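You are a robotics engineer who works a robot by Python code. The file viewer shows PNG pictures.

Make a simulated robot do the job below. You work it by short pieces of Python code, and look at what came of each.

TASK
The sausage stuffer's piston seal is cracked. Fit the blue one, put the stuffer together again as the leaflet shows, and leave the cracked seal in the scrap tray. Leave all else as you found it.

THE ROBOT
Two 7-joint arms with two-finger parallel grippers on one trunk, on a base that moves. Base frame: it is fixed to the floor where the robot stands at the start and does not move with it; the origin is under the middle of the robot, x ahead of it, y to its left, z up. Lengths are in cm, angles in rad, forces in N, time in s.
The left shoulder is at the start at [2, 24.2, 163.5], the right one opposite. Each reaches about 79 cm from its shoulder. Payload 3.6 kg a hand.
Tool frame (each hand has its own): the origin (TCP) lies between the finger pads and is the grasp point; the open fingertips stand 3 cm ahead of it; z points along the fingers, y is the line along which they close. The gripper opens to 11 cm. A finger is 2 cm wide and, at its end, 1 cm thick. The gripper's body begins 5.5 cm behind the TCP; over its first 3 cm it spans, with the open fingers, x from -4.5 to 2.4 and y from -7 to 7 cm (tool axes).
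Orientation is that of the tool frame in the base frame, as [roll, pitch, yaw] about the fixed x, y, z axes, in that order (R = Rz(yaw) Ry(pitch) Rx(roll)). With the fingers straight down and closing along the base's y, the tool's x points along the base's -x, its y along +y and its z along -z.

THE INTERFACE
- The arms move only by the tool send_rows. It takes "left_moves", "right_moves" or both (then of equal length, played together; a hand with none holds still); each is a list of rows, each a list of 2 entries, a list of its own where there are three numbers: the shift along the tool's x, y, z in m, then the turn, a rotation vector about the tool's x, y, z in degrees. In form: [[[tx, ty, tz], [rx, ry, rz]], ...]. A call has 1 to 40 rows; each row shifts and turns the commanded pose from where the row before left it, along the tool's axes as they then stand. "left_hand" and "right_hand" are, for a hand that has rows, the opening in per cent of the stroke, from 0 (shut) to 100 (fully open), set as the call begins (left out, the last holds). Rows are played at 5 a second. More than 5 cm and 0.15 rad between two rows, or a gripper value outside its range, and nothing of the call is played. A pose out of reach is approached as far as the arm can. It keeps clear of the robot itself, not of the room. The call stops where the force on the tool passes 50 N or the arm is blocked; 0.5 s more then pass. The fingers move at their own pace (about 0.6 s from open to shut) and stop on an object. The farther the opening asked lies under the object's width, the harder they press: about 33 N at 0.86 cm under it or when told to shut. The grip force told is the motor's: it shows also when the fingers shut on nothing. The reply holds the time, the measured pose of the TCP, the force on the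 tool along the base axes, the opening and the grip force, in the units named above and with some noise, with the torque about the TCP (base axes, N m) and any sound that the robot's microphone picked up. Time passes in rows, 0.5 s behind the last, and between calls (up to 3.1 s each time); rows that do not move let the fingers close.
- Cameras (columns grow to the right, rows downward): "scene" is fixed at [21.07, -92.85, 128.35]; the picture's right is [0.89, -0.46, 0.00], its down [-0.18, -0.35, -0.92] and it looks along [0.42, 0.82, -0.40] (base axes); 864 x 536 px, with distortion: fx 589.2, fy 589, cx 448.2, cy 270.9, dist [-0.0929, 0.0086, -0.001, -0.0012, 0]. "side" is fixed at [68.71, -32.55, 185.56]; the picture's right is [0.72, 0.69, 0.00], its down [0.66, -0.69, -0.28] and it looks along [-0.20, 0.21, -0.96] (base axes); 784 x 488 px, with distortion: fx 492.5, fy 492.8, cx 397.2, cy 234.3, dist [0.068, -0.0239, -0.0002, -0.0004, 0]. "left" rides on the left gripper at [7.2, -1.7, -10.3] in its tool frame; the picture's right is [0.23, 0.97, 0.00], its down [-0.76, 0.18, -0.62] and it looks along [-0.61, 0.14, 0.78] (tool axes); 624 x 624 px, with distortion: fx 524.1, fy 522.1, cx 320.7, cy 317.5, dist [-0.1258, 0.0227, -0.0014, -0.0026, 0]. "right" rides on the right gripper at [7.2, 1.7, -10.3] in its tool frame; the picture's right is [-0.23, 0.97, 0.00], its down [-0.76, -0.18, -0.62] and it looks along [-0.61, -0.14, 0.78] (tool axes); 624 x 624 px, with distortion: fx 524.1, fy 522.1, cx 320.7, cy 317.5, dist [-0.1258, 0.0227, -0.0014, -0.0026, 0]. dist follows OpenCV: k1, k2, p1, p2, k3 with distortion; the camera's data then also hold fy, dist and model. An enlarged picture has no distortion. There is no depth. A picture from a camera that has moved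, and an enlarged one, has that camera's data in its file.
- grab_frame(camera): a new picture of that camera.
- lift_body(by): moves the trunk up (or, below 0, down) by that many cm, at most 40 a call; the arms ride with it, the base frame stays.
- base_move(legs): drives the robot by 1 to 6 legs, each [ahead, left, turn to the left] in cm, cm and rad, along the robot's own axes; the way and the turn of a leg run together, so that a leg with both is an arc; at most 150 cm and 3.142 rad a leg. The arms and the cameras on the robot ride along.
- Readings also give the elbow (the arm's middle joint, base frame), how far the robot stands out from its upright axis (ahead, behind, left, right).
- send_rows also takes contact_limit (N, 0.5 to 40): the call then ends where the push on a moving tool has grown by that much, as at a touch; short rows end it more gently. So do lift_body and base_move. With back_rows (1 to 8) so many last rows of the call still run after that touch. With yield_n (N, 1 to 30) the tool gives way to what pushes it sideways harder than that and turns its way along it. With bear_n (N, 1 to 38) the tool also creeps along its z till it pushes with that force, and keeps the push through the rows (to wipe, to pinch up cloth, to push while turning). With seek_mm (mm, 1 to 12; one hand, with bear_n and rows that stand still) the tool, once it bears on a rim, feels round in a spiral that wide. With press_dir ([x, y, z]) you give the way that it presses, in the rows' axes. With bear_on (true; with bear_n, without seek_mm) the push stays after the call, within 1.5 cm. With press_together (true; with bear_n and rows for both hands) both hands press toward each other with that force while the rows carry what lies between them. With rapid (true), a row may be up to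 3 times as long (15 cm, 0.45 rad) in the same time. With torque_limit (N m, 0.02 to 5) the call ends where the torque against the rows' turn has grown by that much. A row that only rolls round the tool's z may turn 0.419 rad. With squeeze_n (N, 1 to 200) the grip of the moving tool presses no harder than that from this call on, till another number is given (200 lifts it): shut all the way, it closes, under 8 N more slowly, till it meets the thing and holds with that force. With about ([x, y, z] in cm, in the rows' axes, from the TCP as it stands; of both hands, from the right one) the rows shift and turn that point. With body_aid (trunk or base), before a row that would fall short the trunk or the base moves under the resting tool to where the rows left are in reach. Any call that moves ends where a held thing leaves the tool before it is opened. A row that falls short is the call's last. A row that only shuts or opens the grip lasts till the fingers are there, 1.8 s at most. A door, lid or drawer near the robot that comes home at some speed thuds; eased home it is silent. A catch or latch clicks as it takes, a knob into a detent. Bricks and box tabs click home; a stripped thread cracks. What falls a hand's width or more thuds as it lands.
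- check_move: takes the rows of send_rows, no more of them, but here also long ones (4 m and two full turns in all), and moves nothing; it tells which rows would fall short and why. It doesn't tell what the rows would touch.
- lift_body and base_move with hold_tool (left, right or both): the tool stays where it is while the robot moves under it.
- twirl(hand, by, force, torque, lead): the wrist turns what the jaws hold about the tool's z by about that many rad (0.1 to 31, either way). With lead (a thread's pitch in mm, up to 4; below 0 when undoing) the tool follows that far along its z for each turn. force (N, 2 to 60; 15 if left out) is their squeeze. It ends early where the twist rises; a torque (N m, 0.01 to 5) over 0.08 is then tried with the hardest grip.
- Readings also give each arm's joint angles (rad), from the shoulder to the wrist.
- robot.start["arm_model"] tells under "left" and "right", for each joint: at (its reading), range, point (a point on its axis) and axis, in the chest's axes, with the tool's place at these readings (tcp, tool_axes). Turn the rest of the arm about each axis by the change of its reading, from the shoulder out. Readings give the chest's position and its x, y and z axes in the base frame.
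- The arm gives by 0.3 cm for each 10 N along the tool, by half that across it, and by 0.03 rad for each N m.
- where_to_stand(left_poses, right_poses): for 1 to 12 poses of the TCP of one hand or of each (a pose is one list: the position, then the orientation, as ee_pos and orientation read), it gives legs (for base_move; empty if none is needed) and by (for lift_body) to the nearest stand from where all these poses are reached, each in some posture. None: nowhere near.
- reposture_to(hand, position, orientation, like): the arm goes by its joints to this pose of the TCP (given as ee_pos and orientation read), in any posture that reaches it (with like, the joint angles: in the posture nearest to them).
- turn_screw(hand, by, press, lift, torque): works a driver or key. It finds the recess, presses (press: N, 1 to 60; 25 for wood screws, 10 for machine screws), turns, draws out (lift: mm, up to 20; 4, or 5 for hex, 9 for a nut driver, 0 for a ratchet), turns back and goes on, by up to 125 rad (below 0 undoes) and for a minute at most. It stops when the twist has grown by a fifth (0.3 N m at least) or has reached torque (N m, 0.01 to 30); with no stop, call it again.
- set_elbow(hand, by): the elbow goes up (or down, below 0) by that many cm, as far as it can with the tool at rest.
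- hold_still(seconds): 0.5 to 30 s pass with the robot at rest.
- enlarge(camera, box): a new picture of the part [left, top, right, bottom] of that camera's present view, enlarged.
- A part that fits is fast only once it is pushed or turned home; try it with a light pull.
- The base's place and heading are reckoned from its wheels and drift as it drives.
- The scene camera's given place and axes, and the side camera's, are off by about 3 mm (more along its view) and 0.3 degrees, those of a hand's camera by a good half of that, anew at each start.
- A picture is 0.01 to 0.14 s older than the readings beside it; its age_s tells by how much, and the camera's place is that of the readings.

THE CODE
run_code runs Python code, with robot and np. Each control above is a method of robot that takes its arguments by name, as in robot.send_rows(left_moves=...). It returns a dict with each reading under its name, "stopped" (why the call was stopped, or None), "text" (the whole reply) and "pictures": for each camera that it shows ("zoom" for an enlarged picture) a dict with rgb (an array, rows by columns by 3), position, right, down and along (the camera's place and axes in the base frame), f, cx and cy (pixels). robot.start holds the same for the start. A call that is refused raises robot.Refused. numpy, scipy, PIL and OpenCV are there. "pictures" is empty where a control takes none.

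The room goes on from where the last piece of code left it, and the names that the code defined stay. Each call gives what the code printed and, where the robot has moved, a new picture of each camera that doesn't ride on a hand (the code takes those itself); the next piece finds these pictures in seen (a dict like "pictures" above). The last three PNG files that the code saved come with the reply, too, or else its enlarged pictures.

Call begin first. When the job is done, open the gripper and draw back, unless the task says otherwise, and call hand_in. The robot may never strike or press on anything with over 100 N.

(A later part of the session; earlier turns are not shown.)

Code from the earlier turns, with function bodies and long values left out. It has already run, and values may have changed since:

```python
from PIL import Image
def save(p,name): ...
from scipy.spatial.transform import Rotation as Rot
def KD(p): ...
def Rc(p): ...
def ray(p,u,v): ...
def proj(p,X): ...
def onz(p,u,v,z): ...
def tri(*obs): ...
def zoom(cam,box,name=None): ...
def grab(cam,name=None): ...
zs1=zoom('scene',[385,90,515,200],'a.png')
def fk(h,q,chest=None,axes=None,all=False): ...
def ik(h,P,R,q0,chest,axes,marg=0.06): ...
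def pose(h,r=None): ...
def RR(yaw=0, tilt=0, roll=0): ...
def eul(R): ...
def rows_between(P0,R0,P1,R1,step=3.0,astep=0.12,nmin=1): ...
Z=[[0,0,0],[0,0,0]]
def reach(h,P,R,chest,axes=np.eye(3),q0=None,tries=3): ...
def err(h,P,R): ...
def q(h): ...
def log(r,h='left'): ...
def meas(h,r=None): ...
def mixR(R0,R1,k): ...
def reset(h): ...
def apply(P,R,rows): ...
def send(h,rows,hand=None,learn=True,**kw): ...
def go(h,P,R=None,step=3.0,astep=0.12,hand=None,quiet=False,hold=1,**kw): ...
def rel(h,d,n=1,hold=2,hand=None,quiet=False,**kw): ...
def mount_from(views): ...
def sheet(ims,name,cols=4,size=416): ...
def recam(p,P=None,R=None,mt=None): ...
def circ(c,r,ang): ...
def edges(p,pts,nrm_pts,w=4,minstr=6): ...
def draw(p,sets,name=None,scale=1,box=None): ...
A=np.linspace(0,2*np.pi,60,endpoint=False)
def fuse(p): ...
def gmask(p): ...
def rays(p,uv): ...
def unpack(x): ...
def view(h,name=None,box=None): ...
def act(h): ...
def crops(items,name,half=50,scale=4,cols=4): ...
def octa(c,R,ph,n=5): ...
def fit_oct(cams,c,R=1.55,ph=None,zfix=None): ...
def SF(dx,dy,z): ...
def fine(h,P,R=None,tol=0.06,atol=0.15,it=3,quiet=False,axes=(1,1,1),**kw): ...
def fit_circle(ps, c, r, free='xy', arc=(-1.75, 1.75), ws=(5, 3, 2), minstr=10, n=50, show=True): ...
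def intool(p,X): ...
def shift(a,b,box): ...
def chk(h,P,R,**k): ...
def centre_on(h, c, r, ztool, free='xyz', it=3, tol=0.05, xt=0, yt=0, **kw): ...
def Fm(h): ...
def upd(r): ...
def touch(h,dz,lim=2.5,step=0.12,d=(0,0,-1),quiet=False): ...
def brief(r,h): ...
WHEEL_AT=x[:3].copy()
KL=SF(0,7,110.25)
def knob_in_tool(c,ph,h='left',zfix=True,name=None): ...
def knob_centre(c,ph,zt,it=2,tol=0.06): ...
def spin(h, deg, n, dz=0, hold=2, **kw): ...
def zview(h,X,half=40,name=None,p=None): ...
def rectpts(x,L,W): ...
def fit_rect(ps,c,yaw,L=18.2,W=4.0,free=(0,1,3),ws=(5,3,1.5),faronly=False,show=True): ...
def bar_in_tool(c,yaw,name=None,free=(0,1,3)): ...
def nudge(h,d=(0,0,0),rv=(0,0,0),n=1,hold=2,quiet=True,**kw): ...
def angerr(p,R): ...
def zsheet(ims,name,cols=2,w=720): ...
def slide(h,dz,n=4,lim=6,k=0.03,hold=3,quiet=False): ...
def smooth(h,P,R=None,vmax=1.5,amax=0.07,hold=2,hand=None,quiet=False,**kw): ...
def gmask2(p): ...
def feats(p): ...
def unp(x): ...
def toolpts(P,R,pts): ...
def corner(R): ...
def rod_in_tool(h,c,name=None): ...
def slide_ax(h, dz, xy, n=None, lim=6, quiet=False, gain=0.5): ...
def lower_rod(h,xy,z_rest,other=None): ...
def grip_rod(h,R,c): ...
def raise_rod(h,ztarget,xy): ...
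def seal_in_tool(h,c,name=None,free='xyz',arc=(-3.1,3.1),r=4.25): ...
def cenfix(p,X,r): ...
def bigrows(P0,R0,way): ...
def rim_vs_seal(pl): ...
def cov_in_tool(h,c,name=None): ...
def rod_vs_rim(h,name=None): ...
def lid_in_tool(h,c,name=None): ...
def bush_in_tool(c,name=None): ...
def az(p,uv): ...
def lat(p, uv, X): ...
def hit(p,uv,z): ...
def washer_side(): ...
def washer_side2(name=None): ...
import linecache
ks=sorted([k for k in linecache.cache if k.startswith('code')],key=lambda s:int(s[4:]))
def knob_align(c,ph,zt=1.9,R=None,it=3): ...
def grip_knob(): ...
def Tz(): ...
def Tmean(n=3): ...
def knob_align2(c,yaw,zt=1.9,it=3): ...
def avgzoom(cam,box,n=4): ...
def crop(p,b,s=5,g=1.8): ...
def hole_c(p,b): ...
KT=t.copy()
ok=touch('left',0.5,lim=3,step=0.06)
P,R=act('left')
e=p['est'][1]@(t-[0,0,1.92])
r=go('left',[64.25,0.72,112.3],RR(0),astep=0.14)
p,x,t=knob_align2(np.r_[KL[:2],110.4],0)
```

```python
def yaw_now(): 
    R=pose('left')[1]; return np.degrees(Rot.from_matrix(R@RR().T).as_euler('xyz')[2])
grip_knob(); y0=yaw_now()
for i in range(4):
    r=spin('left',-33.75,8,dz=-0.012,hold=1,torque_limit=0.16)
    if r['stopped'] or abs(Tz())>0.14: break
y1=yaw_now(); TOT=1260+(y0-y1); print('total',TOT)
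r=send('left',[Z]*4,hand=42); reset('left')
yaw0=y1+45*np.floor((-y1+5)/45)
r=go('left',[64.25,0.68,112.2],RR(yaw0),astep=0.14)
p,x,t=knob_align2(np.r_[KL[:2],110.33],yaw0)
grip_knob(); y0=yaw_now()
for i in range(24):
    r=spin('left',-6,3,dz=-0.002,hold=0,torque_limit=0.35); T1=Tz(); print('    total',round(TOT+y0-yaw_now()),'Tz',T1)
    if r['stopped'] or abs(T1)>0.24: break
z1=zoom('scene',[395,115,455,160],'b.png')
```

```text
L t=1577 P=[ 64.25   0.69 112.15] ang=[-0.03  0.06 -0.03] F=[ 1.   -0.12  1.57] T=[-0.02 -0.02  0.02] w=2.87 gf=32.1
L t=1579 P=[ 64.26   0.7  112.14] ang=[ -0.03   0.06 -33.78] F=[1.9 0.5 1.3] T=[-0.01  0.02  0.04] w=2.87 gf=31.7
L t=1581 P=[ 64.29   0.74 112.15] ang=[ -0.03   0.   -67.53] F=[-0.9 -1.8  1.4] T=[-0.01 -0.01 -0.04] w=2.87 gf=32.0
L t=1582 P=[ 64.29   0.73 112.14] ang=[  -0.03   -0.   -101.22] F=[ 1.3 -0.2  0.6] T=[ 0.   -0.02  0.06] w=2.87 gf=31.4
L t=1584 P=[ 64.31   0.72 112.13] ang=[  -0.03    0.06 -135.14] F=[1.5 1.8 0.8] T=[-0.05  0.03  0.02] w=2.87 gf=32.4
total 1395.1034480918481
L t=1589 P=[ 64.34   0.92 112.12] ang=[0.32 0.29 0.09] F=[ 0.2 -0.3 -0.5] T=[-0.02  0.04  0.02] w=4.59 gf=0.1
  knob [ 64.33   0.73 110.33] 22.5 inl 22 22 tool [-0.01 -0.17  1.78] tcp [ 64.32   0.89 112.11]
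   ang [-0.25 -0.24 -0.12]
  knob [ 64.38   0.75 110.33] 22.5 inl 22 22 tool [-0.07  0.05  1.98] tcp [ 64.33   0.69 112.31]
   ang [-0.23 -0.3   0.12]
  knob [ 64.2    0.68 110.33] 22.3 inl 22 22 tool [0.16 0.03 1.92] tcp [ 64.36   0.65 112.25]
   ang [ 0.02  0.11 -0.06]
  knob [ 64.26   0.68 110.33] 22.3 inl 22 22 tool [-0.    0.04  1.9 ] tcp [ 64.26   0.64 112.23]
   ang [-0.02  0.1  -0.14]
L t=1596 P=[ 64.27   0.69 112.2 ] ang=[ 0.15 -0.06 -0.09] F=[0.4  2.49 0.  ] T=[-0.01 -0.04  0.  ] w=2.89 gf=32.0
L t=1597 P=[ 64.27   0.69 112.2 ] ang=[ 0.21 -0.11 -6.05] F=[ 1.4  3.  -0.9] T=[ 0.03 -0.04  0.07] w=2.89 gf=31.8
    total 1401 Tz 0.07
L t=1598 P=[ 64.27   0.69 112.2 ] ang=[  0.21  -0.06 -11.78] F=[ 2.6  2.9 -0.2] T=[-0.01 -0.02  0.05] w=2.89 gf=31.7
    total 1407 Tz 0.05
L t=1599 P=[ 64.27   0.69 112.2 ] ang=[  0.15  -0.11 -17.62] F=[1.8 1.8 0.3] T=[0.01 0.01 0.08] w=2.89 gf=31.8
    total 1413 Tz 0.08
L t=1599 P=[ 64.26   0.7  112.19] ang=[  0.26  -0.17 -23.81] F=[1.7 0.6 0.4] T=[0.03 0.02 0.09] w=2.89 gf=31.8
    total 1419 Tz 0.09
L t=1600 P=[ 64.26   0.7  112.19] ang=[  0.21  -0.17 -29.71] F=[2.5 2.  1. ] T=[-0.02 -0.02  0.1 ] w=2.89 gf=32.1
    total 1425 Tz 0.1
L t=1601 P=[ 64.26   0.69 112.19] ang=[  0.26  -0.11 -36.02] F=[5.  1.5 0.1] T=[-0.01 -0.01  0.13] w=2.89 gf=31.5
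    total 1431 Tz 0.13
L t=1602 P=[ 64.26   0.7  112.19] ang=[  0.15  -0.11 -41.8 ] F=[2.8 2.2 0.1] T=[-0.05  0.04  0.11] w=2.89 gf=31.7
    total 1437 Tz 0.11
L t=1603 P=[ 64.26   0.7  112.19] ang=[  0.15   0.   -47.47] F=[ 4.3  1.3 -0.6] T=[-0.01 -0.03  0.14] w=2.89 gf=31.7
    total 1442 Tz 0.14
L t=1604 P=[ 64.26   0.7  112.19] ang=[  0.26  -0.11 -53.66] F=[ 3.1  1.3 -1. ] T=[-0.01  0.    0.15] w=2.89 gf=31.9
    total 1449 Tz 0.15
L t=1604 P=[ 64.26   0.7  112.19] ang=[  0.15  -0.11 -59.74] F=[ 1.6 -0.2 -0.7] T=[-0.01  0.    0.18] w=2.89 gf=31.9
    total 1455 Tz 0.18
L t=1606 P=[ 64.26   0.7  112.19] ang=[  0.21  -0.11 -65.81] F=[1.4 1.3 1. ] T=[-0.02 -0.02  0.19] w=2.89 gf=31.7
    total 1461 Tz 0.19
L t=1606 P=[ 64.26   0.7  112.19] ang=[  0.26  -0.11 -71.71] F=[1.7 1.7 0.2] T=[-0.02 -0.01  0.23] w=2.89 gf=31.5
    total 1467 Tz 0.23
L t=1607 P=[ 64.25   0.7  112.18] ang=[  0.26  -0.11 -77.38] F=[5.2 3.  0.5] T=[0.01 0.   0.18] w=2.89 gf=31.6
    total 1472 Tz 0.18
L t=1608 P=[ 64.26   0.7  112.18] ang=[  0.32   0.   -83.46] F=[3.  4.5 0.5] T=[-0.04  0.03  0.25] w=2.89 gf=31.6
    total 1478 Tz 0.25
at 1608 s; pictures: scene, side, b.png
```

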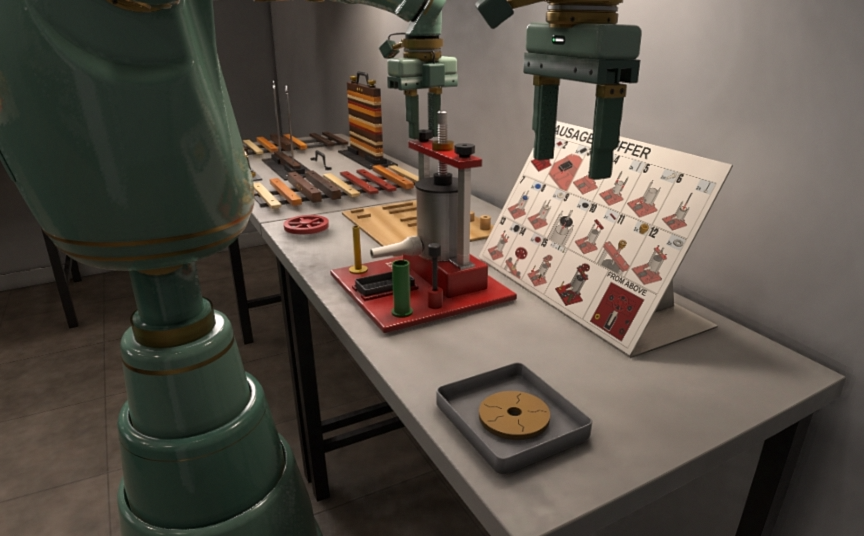

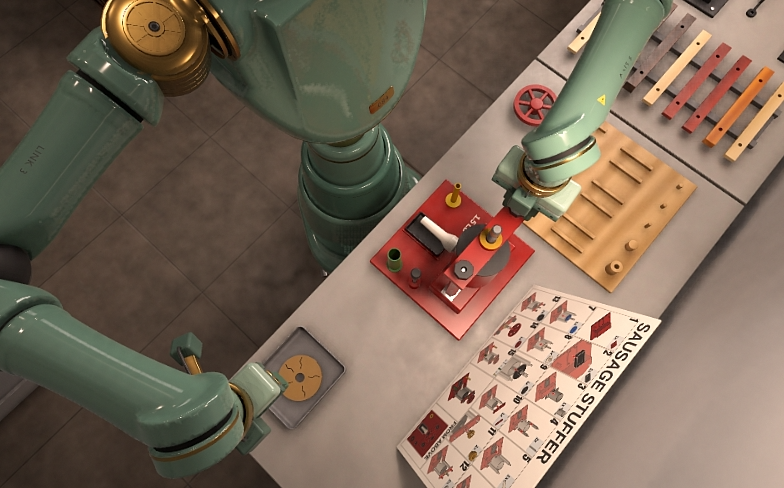

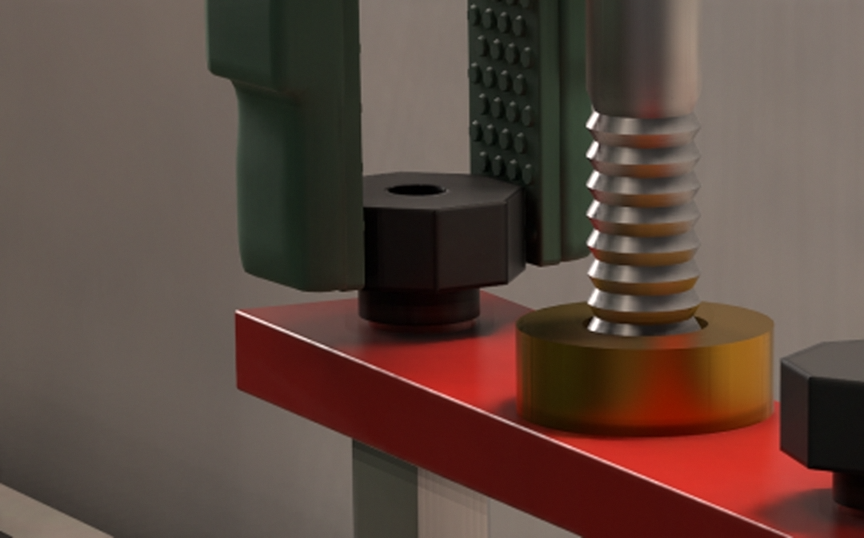

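```python
r=spin('left',-5,3,dz=-0.002,hold=0,torque_limit=0.35)
r=send('left',[Z]*4,hand=42); reset('left'); brief(r,'left')
r=rel('left',[0,0,3],n=4,contact_limit=4,learn=False)
r=go('left',[64.25,0.7,121],RR(-80),step=2.5)
r=go('left',[56,20,120],RR(0),step=2.5,hand=100)
zn=avgzoom('scene',[385,90,515,200],2)
b=(220,180,600,395)
Image.fromarray(np.vstack([crop(zs1,b,2.4),crop(zn,b,2.4)])).save('a.png')
print('left hole',hole_c(zs1,(287,196,323,207)),hole_c(zn,(287,196,323,207)),'right hole',hole_c(zs1,(484,265,524,278)),hole_c(zn,(484,265,524,278)))
print('bar right corner',shift(zs1,zn,(560,330,600,385)),'bar left',shift(zs1,zn,(222,255,250,295)),'bush',shift(zs1,zn,(340,270,445,305)),'lid',shift(zs1,zn,(260,430,470,510)))
print(WHEEL_AT)
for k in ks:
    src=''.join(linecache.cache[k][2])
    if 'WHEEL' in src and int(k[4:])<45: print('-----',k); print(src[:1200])
```

```text
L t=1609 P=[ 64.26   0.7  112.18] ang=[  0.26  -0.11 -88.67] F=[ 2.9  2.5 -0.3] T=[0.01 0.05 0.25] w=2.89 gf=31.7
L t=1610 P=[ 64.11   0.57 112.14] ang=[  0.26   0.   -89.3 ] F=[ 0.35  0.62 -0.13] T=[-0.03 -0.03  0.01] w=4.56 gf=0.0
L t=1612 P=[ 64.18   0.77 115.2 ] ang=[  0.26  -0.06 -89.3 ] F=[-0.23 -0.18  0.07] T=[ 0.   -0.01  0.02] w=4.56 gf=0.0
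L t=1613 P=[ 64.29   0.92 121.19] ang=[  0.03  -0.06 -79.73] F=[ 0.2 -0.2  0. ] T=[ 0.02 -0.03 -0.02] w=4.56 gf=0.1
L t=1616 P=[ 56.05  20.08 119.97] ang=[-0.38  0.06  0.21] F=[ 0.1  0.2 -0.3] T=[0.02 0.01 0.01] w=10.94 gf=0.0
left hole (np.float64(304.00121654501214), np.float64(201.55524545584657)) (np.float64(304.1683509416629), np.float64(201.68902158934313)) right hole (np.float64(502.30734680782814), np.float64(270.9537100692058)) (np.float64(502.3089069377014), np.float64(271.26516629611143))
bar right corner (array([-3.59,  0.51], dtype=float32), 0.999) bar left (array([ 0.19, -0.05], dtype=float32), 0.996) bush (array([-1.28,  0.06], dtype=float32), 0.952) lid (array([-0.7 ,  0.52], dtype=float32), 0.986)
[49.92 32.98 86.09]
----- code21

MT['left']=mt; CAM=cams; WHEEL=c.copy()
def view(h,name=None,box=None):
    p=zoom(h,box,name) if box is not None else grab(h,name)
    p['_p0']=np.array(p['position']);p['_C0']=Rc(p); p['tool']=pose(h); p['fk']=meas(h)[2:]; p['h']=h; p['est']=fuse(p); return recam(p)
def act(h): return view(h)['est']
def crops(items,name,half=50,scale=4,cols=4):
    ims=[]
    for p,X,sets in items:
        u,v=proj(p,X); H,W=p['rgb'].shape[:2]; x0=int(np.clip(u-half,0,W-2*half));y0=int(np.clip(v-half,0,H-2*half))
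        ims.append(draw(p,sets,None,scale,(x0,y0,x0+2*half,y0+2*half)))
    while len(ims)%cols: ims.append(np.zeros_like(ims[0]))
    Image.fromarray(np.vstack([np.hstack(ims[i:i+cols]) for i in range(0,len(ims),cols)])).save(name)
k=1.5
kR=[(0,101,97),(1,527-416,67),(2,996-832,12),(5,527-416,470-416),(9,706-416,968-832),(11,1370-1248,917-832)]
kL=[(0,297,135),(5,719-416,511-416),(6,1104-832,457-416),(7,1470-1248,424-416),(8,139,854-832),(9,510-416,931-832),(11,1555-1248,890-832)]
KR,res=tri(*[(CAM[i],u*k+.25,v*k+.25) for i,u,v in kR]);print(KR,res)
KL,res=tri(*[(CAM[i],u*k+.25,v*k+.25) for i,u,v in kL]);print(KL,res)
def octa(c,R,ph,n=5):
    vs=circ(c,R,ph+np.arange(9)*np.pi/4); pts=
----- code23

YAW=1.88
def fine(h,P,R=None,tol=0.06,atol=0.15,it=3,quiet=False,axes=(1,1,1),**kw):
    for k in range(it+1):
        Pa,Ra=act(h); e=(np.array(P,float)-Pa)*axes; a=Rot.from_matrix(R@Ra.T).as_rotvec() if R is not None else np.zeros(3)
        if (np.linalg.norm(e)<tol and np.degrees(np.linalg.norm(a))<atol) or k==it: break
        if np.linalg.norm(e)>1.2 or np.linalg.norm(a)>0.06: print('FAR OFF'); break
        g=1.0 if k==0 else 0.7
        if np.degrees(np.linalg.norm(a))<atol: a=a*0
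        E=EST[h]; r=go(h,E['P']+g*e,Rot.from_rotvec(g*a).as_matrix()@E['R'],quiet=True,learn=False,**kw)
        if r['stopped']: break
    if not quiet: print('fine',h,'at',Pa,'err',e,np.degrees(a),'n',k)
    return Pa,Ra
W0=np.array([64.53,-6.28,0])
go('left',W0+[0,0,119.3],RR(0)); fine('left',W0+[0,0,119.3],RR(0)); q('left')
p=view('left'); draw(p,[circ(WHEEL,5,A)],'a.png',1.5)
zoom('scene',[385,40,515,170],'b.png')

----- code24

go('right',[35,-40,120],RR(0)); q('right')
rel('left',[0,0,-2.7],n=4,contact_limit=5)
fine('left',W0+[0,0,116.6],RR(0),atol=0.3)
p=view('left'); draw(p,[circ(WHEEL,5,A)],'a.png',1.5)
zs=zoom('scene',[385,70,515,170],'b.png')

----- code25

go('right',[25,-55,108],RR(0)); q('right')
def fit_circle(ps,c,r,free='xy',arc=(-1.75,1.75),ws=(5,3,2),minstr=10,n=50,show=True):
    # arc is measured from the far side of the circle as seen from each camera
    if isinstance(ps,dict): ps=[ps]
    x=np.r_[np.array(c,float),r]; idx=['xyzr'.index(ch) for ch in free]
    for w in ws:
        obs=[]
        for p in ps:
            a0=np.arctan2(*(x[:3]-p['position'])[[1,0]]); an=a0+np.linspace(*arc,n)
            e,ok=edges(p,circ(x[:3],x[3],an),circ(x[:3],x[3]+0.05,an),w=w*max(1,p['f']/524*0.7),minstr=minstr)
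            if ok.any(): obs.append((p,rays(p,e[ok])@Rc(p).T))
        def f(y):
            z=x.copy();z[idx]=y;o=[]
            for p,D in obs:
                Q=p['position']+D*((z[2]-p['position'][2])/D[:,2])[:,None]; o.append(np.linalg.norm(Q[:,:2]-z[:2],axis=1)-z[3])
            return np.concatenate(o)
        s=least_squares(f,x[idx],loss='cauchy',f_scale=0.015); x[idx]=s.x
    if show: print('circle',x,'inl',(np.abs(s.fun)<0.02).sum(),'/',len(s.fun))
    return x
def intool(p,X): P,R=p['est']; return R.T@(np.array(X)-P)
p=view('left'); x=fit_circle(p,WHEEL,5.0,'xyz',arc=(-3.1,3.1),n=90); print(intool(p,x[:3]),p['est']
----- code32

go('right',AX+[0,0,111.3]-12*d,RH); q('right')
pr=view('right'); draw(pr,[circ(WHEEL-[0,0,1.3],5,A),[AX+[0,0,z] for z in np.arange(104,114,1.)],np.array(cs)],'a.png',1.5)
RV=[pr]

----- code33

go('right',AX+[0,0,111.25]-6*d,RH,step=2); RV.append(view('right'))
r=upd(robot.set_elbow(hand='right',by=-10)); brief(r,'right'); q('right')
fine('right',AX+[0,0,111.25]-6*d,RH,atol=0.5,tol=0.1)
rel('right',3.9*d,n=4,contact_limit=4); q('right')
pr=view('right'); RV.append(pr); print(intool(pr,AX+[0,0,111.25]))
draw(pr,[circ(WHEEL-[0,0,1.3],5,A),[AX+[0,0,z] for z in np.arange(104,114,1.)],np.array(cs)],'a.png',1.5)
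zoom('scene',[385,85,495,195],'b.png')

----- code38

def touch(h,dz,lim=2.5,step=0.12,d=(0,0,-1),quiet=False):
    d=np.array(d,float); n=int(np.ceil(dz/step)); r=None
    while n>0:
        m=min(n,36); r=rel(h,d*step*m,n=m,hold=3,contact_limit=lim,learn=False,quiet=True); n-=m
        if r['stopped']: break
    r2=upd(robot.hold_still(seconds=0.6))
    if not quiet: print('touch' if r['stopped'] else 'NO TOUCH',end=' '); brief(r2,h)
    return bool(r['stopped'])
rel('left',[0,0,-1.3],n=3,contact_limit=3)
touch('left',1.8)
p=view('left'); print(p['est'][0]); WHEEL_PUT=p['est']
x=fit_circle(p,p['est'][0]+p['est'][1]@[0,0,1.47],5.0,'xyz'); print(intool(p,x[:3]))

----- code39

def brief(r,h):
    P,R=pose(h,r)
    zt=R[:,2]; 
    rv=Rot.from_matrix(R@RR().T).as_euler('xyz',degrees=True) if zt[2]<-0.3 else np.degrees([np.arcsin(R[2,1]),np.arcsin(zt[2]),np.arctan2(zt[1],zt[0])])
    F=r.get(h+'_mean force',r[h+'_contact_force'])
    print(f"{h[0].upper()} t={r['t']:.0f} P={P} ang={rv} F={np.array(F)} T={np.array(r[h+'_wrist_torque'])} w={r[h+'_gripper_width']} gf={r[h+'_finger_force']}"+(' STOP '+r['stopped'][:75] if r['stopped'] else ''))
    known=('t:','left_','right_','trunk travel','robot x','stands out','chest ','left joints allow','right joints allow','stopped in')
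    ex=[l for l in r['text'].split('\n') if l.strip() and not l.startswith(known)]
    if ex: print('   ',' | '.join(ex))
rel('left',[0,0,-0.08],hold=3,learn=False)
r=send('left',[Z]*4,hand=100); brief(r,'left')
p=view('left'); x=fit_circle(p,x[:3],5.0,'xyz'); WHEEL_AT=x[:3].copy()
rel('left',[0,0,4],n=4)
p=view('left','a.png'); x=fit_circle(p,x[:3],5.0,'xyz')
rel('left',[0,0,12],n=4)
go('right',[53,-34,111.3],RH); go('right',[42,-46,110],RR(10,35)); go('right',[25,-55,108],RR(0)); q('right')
at 1616 s; pictures: scene, side, a.png
```

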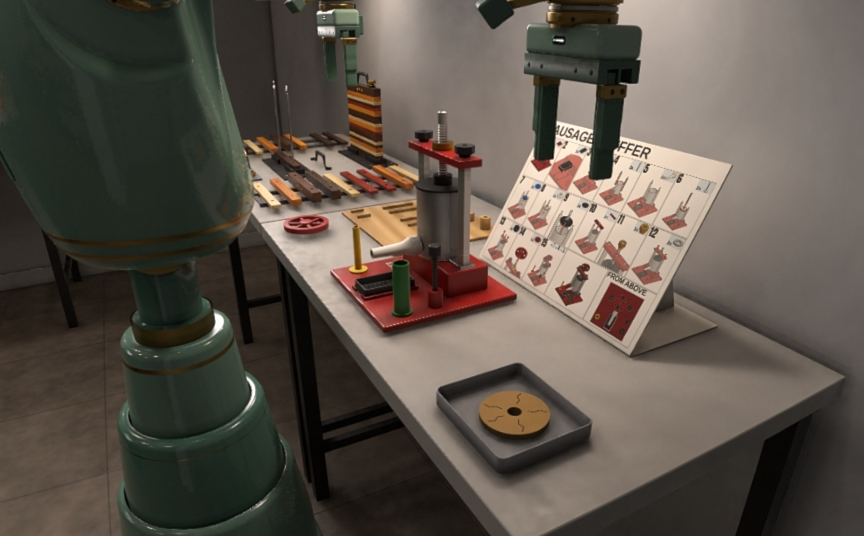

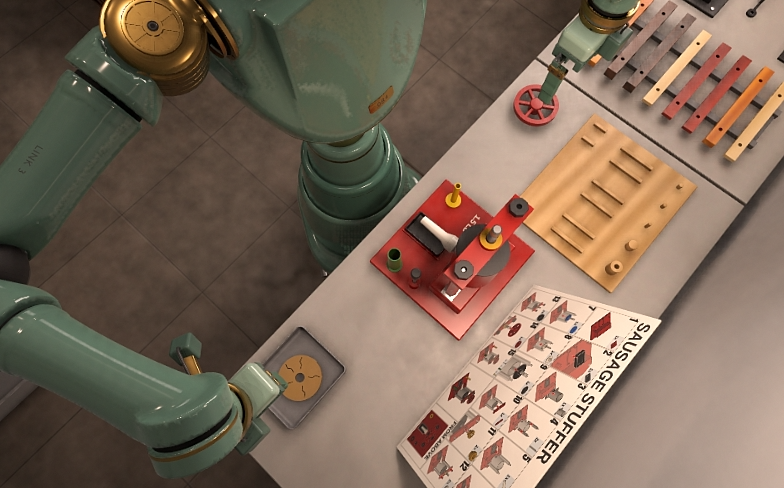

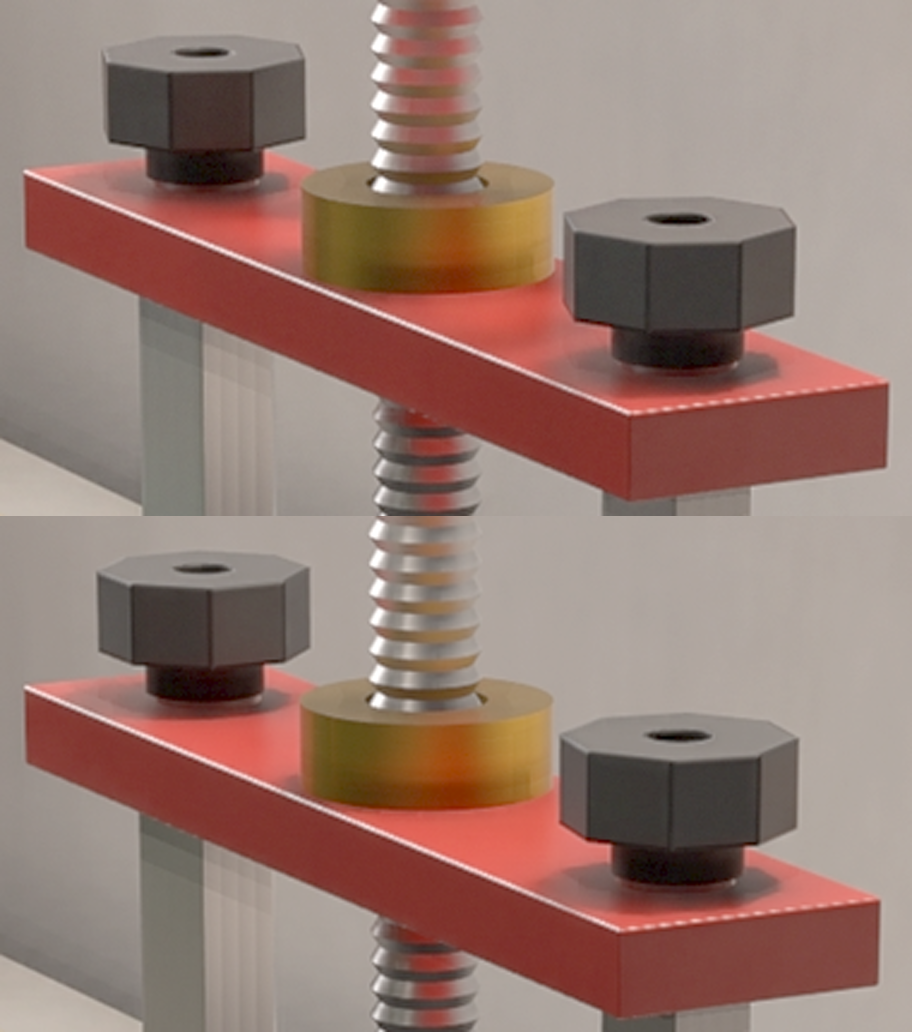

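```python
r=go('left',[50,33,104],RR(0),step=2.5)
r=go('left',[49.92,32.97,90.5],RR(0),step=2); q('left')
def wheel_in_tool(c,name=None,free='xyz'):
    p=view('left'); x=fit_circle(p,c,5.0,free,show=False,n=70,ws=(6,3,2)); t=intool(p,x[:3]); print('  wheel',x[:3],'tool',t,'tcp',p['est'][0],angerr(p,RR(0)))
    if name: draw(p,[circ(x[:3],5.0,A)],name,1.5)
    return p,x[:3],t
p,c,t=wheel_in_tool(WHEEL_AT,free='xy')
assert np.linalg.norm(c[:2]-WHEEL_AT[:2])<0.5
e=c-p['est'][0]; nudge('left',[e[0],e[1],-1.0],angerr(p,RR(0))*0.8,n=2)
p,c,t=wheel_in_tool(c,free='xy')
assert np.linalg.norm(t[:2])<0.25
for k in range(3):
    e=p['est'][1]@(t-[0,0,1.5]); assert np.linalg.norm(e[:2])<0.4
    if np.linalg.norm(e[:2])<0.08 and abs(e[2])<0.12: break
    nudge('left',e*[0.7,0.7,1.0],n=max(2,int(abs(e[2])/0.3)),contact_limit=4,quiet=False)
    p,c,t=wheel_in_tool(c,'a.png',free='xy')
```

```text
L t=1618 P=[ 49.75  33.   103.9 ] ang=[ 0.15 -0.06  0.09] F=[0.2 0.3 0.6] T=[-0.02  0.01  0.03] w=10.94 gf=0.0
L t=1620 P=[49.93 32.76 90.47] ang=[ 0.15 -0.06  0.03] F=[0.4 0.2 0.2] T=[-0.05  0.   -0.03] w=10.94 gf=0.0
left [ 1.33  1.11 -2.15  1.99  1.3  -1.05  1.4 ] elbow [37.94, 51.0, 128.87] chest [20.9, -0.06, 134.61] ["left joints allow a turn about the tool's z of: [4.363, -1.571]"]
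  wheel [49.79 32.93 86.09] tool [0.08 0.17 4.4 ] tcp [49.87 32.75 90.5 ] [-0.13  0.09 -0.03]
  wheel [49.82 32.94 86.09] tool [-0.12 -0.06  3.52] tcp [49.71 33.01 89.61] [ 0.28 -0.2   0.01]
L t=1623 P=[49.87 32.94 87.42] ang=[-0.26  0.23  0.09] F=[-0.09 -0.17 -0.09] T=[ 0.01  0.02 -0.01] w=10.94 gf=0.0
  wheel [49.87 32.89 86.09] tool [ 0.07 -0.04  1.31] tcp [49.95 32.95 87.41] [ 0.3  -0.2   0.02]
L t=1624 P=[49.88 32.98 87.7 ] ang=[-0.26  0.11  0.09] F=[-0.05  0.06 -0.17] T=[ 0.02  0.01 -0.01] w=10.94 gf=0.1
  wheel [49.81 32.93 86.09] tool [ 0.03 -0.01  1.61] tcp [49.84 32.95 87.7 ] [ 0.3  -0.14 -0.07]
at 1624 s; pictures: scene, side, a.png
```

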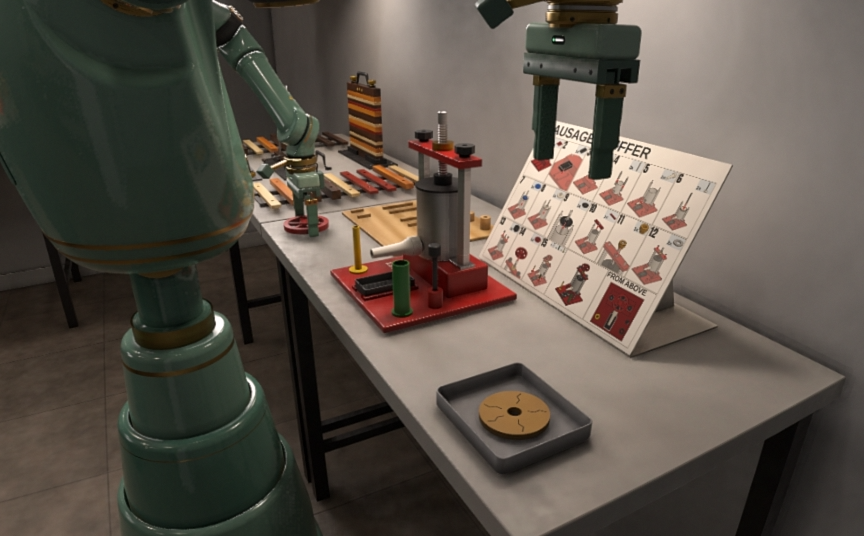

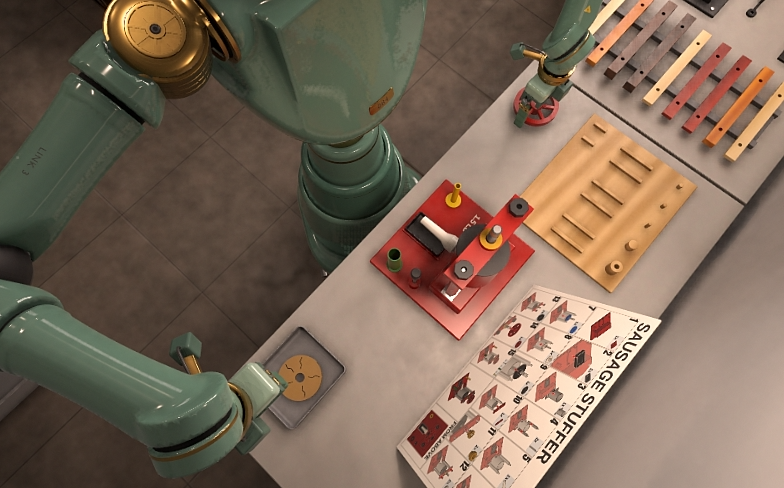

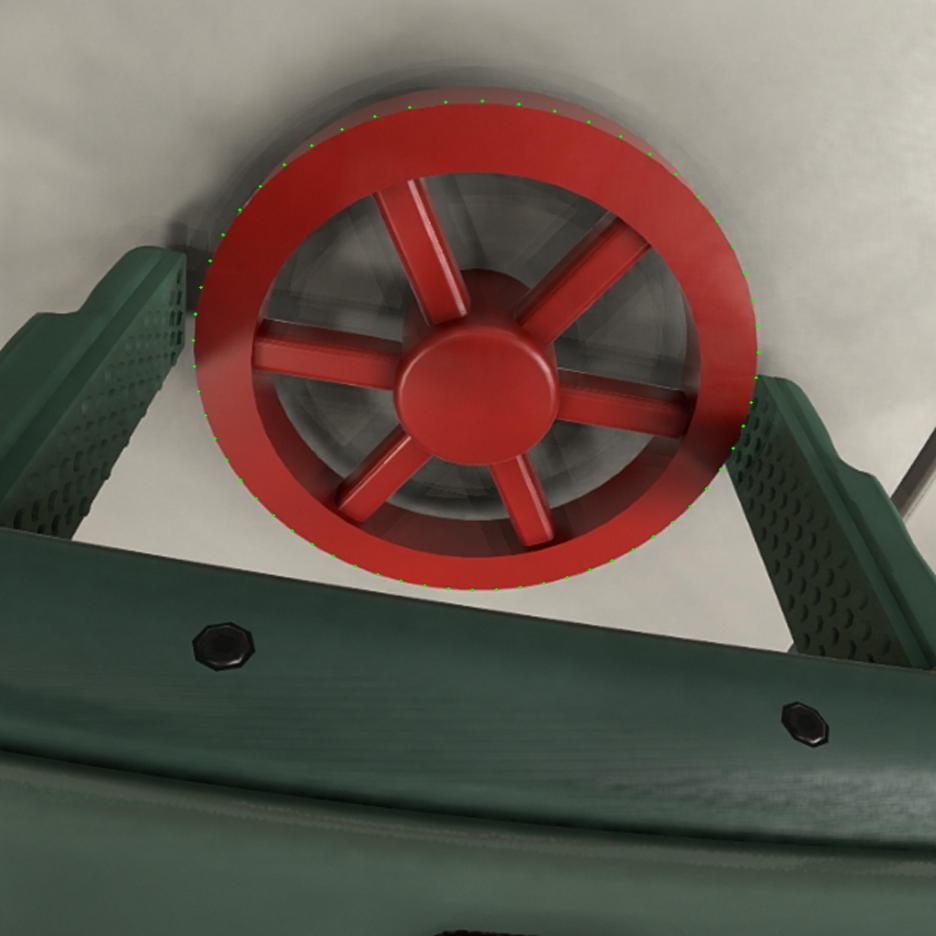

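```python
r=send('left',[Z]*6,hand=0,squeeze_n=10); brief(r,'left')
r=send('left',[Z]*3,hand=0,squeeze_n=200); brief(r,'left')
p,c,t=wheel_in_tool(c,free='xy'); WT=t.copy(); RW=p['est'][1].copy()
r=rel('left',[0,0,3],n=5,contact_limit=8,learn=False)
P,R=act('left'); p,c,t=wheel_in_tool(P+R@WT,free='xyz')
r=smooth('left',[50,33,106],RR(0),vmax=2.5)
r=smooth('left',[58,14,121.5],RR(0),vmax=2.5)
r=smooth('left',[64.55,-6.27,121.5],RR(0),vmax=2.5)
r=smooth('left',[64.55,-6.27,119.2],RR(0),vmax=0.7); q('left')
P,R=act('left'); p,c,t=wheel_in_tool(P+R@WT,free='xy')
rod=np.array([64.55,-6.27,114.58])
draw(p,[circ(c,5.0,A),circ(rod-[0,0,5.06],1.8,A),circ(rod-[0,0,5.06],0.9,A[::2]),circ(rod-[0,0,2.1],0.8,A[::3])],'a.png',1.5)
z1=zoom('scene',[400,85,490,145],'b.png')
```

```text
L t=1626 P=[49.88 32.95 87.65] ang=[-0.26  0.23  0.15] F=[0.07 0.03 0.22] T=[ 0.   -0.01  0.02] w=9.98 gf=10.0
L t=1627 P=[49.87 32.97 87.6 ] ang=[-0.26  0.34  0.15] F=[ 0.26 -0.02  0.16] T=[0.04 0.   0.03] w=9.93 gf=31.6
  wheel [49.8  32.89 86.09] tool [ 0.05 -0.04  1.48] tcp [49.86 32.93 87.57] [ 0.32 -0.29 -0.04]
L t=1628 P=[49.96 32.96 90.67] ang=[-0.26  0.34  0.15] F=[-0.19 -0.02 -1.79] T=[ 0.01 -0.01 -0.02] w=9.93 gf=31.8
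  wheel [49.94 33.01 89.09] tool [-0.04 -0.02  1.55] tcp [49.91 33.03 90.64] [ 0.27 -0.25 -0.05]
L t=1631 P=[ 50.15  33.08 106.09] ang=[-0.26  0.34  0.15] F=[-0.36 -0.13 -1.12] T=[ 0.   -0.01  0.03] w=9.93 gf=32.1
L t=1635 P=[ 57.96  14.01 121.65] ang=[-0.26  0.23  0.09] F=[ 0.35 -0.12 -1.91] T=[-0.04  0.    0.03] w=9.93 gf=31.2
L t=1638 P=[ 64.6   -6.15 121.46] ang=[-0.26  0.34  0.15] F=[ 0.12 -0.19 -2.08] T=[0.   0.05 0.  ] w=9.93 gf=31.8
L t=1640 P=[ 64.48  -6.29 119.34] ang=[0.15 0.   0.09] F=[ 0.17 -0.3  -1.76] T=[0.04 0.   0.03] w=9.93 gf=31.6
left [ 1.85 -0.04 -1.83  1.28  2.39 -1.68  1.77] elbow [53.18, 19.88, 142.41] chest [20.72, -0.13, 135.99] ["left joints allow a turn about the tool's z of: [5.411, -1.571]"]
  wheel [ 64.51  -6.33 117.88] tool [ 0.02 -0.    1.48] tcp [ 64.53  -6.33 119.36] [-0.18 -0.07 -0.07]
at 1640 s; pictures: scene, side, a.png, b.png
```

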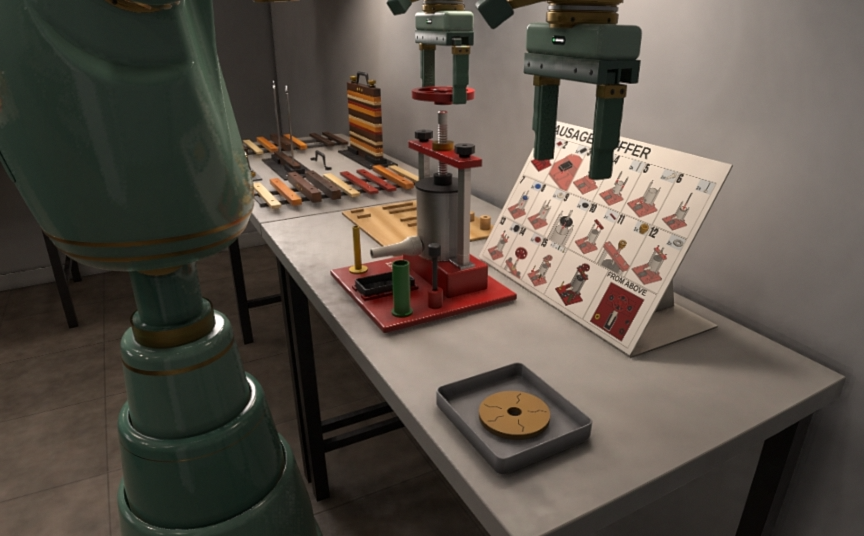

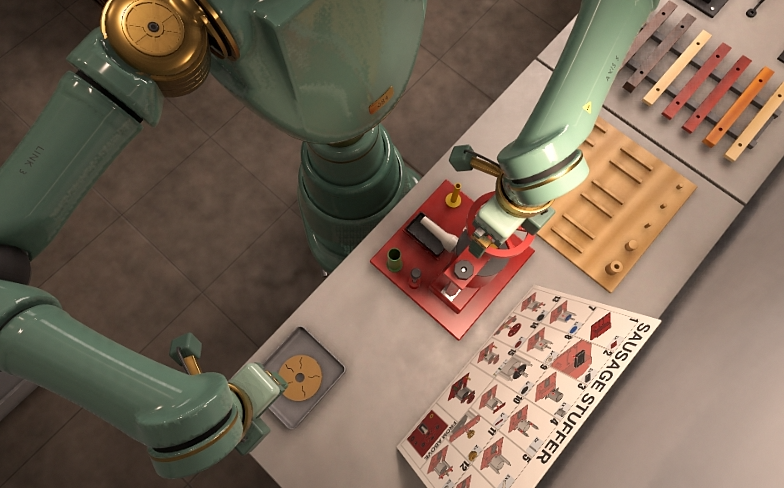

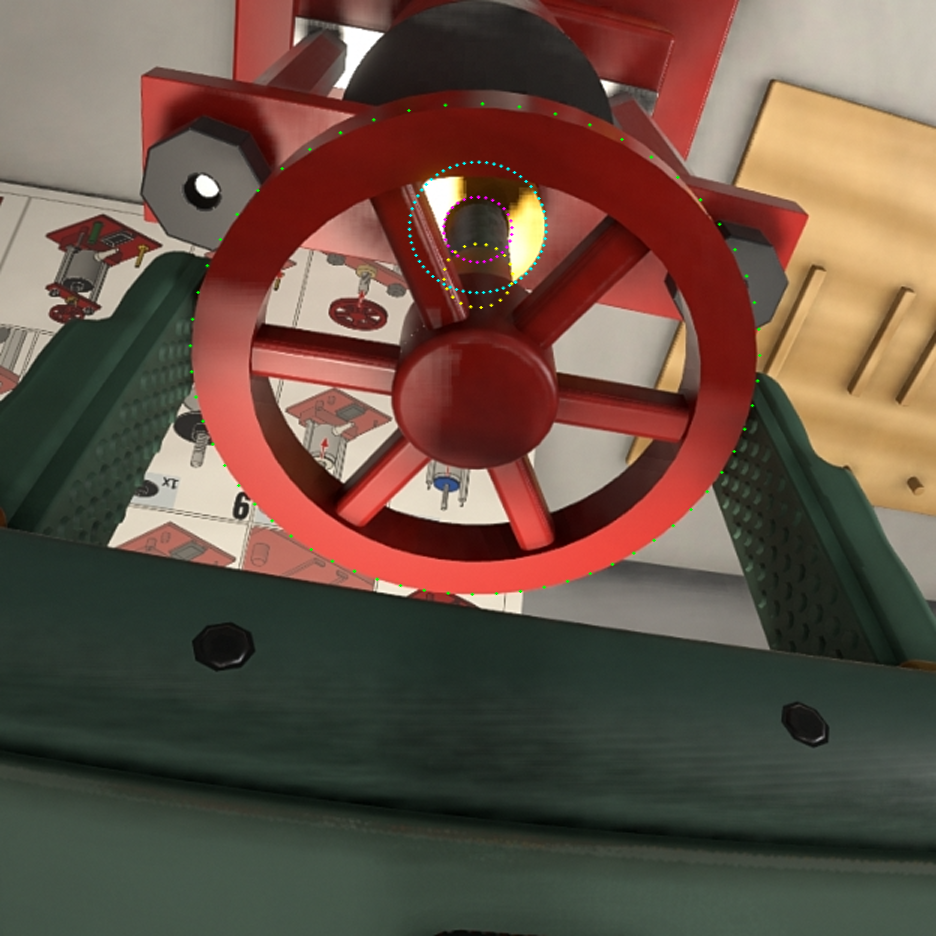

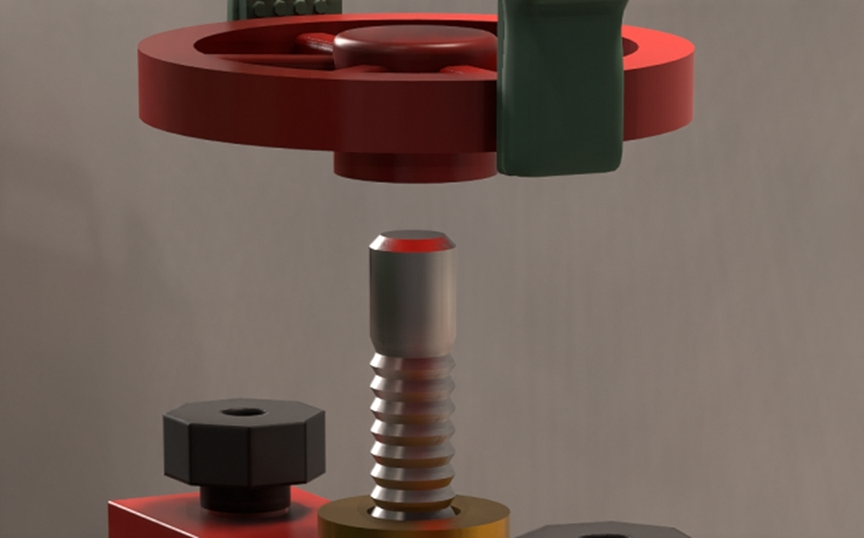

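```python
r=rel('left',[-0.02,0.06,-0.9],n=5,hold=3,contact_limit=3,learn=False); print(act('left')[0])
z1=zoom('scene',[400,85,490,145],'a.png')
ok=touch('left',2.2,lim=3,step=0.08); P,R=act('left'); print(P,'rim top',(P+R@WT))
z1=zoom('scene',[400,85,490,145],'b.png')
```

```text
L t=1642 P=[ 64.58  -6.18 118.21] ang=[0.15 0.   0.21] F=[-0.37 -0.22 -1.72] T=[ 0.01  0.   -0.01] w=9.93 gf=31.3
[ 64.51  -6.2  118.29]
L t=1647 P=[ 64.52  -6.39 116.72] ang=[-0.02  0.17 -0.03] F=[-0.1  0.9 -0.5] T=[-0.12  0.06 -0.03] w=9.93 gf=32.0 STOP stopped in row 24 (left hand): the force on the tool changed by as much as 
    heard: snap
touch L t=1648 P=[ 64.53  -6.38 116.72] ang=[-0.02  0.17 -0.03] F=[-0.74  0.33 -0.77] T=[-0.13  0.1  -0.02] w=9.93 gf=30.8
[ 64.51  -6.35 116.71] rim top [ 64.46  -6.38 115.24]
at 1648 s; pictures: scene, side, a.png, b.png
```

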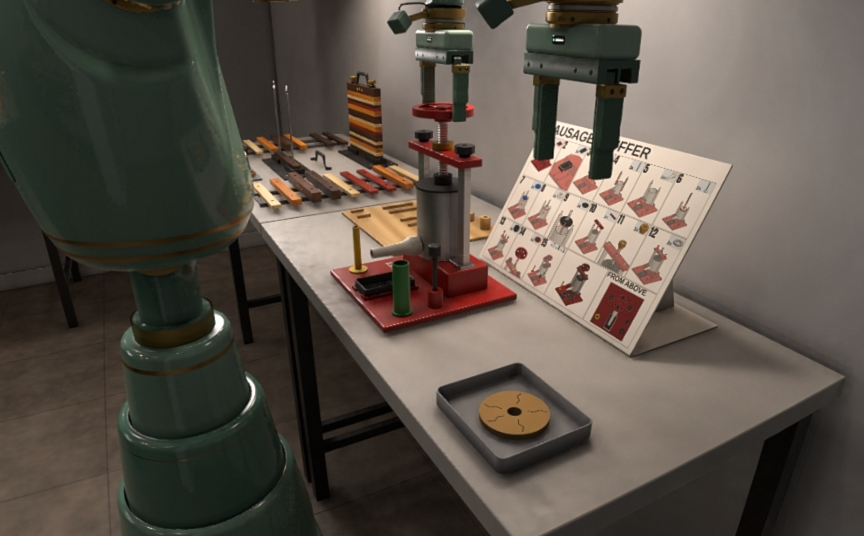

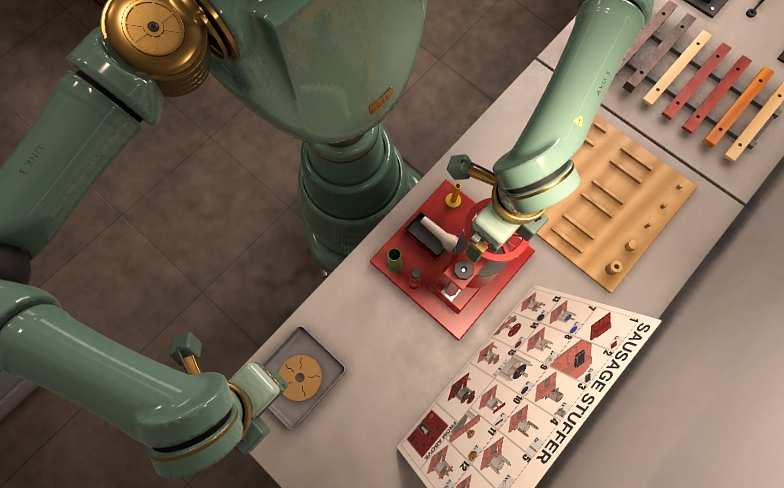

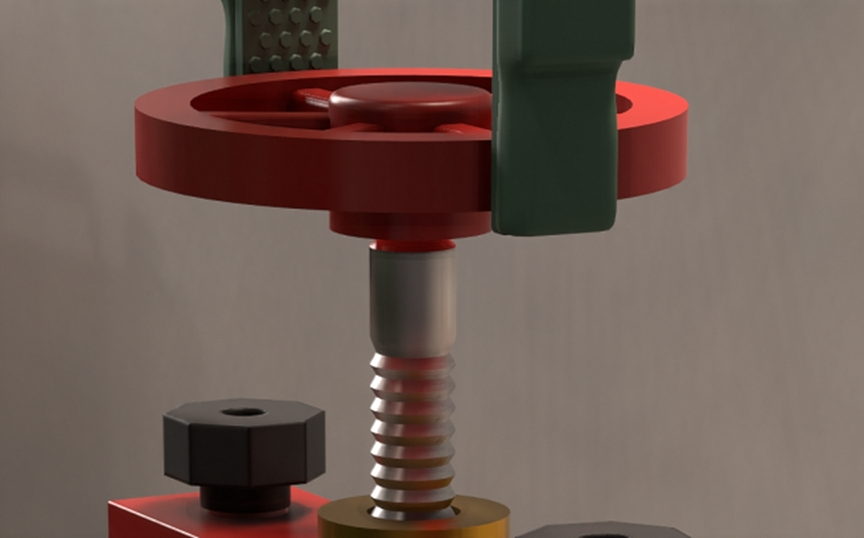

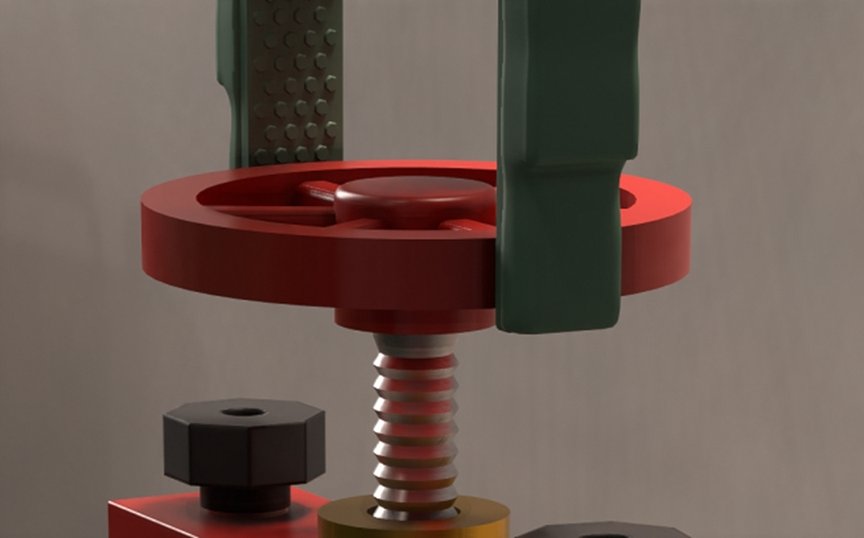

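```python
for k in range(5):
    r=rel('left',[0,0.02 if k==0 else 0,-0.15],n=2,hold=3,learn=False,contact_limit=14)
    if Fm('left')[2]>9 or r['stopped']: break
P,R=act('left'); print('rim top',(P+R@WT)); Z_W=P[2]
z0=zoom('scene',[400,95,490,165],'a.png')
for k in range(7):
    r=rel('left',[0,0,0.18],n=3,hold=3,learn=False)
    if 'pop' in r['text'] or Fm('left')[2]<-8.5: break
    if act('left')[0][2]-Z_W>0.3: break
P,R=act('left'); print('rim top',(P+R@WT))
z1=zoom('scene',[400,95,490,165],'b.png')
```

```text
L t=1649 P=[ 64.49  -6.24 116.8 ] ang=[-0.21  0.23 -0.03] F=[-0.72 -0.39  0.57] T=[-0.25  0.05  0.01] w=9.93 gf=31.6
L t=1650 P=[ 64.47  -6.24 116.8 ] ang=[-0.21  0.23 -0.03] F=[0.4  0.1  3.27] T=[-0.2  -0.01  0.  ] w=9.93 gf=31.9
L t=1651 P=[ 64.48  -6.22 116.79] ang=[-0.21  0.23 -0.03] F=[-0.21 -1.08  5.35] T=[-0.21  0.1  -0.02] w=9.93 gf=32.2
L t=1652 P=[ 64.49  -6.22 116.79] ang=[-0.21  0.23  0.09] F=[-0.95 -0.65 10.16] T=[-0.19  0.08 -0.03] w=9.93 gf=31.7
rim top [ 64.44  -6.28 115.18]
L t=1654 P=[ 64.51  -6.23 116.8 ] ang=[-0.21  0.23 -0.03] F=[-1.56 -0.63  5.44] T=[-0.2   0.07 -0.01] w=9.93 gf=31.8
L t=1655 P=[ 64.48  -6.24 116.8 ] ang=[-0.21  0.23  0.09] F=[0.03 0.19 0.8 ] T=[-0.17 -0.01  0.  ] w=9.93 gf=31.9
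L t=1656 P=[ 64.53  -6.19 116.8 ] ang=[-0.21  0.34 -0.03] F=[-0.76 -1.17 -2.32] T=[-0.23  0.02 -0.03] w=9.93 gf=32.1
L t=1658 P=[ 64.54  -6.2  116.84] ang=[-0.09  0.23 -0.03] F=[ 0.48 -0.46 -7.17] T=[-0.2   0.01  0.01] w=9.93 gf=31.8
L t=1659 P=[ 64.59  -6.21 116.86] ang=[-0.02  0.11 -0.03] F=[-0.18 -0.7  -6.44] T=[-0.13  0.02  0.03] w=9.93 gf=31.8
L t=1660 P=[ 64.5   -6.19 117.08] ang=[-0.02  0.11 -0.03] F=[-0.2  -0.44 -6.64] T=[-0.09  0.   -0.02] w=9.93 gf=31.8
rim top [ 64.49  -6.23 115.61]
at 1660 s; pictures: scene, side, a.png, b.png
```

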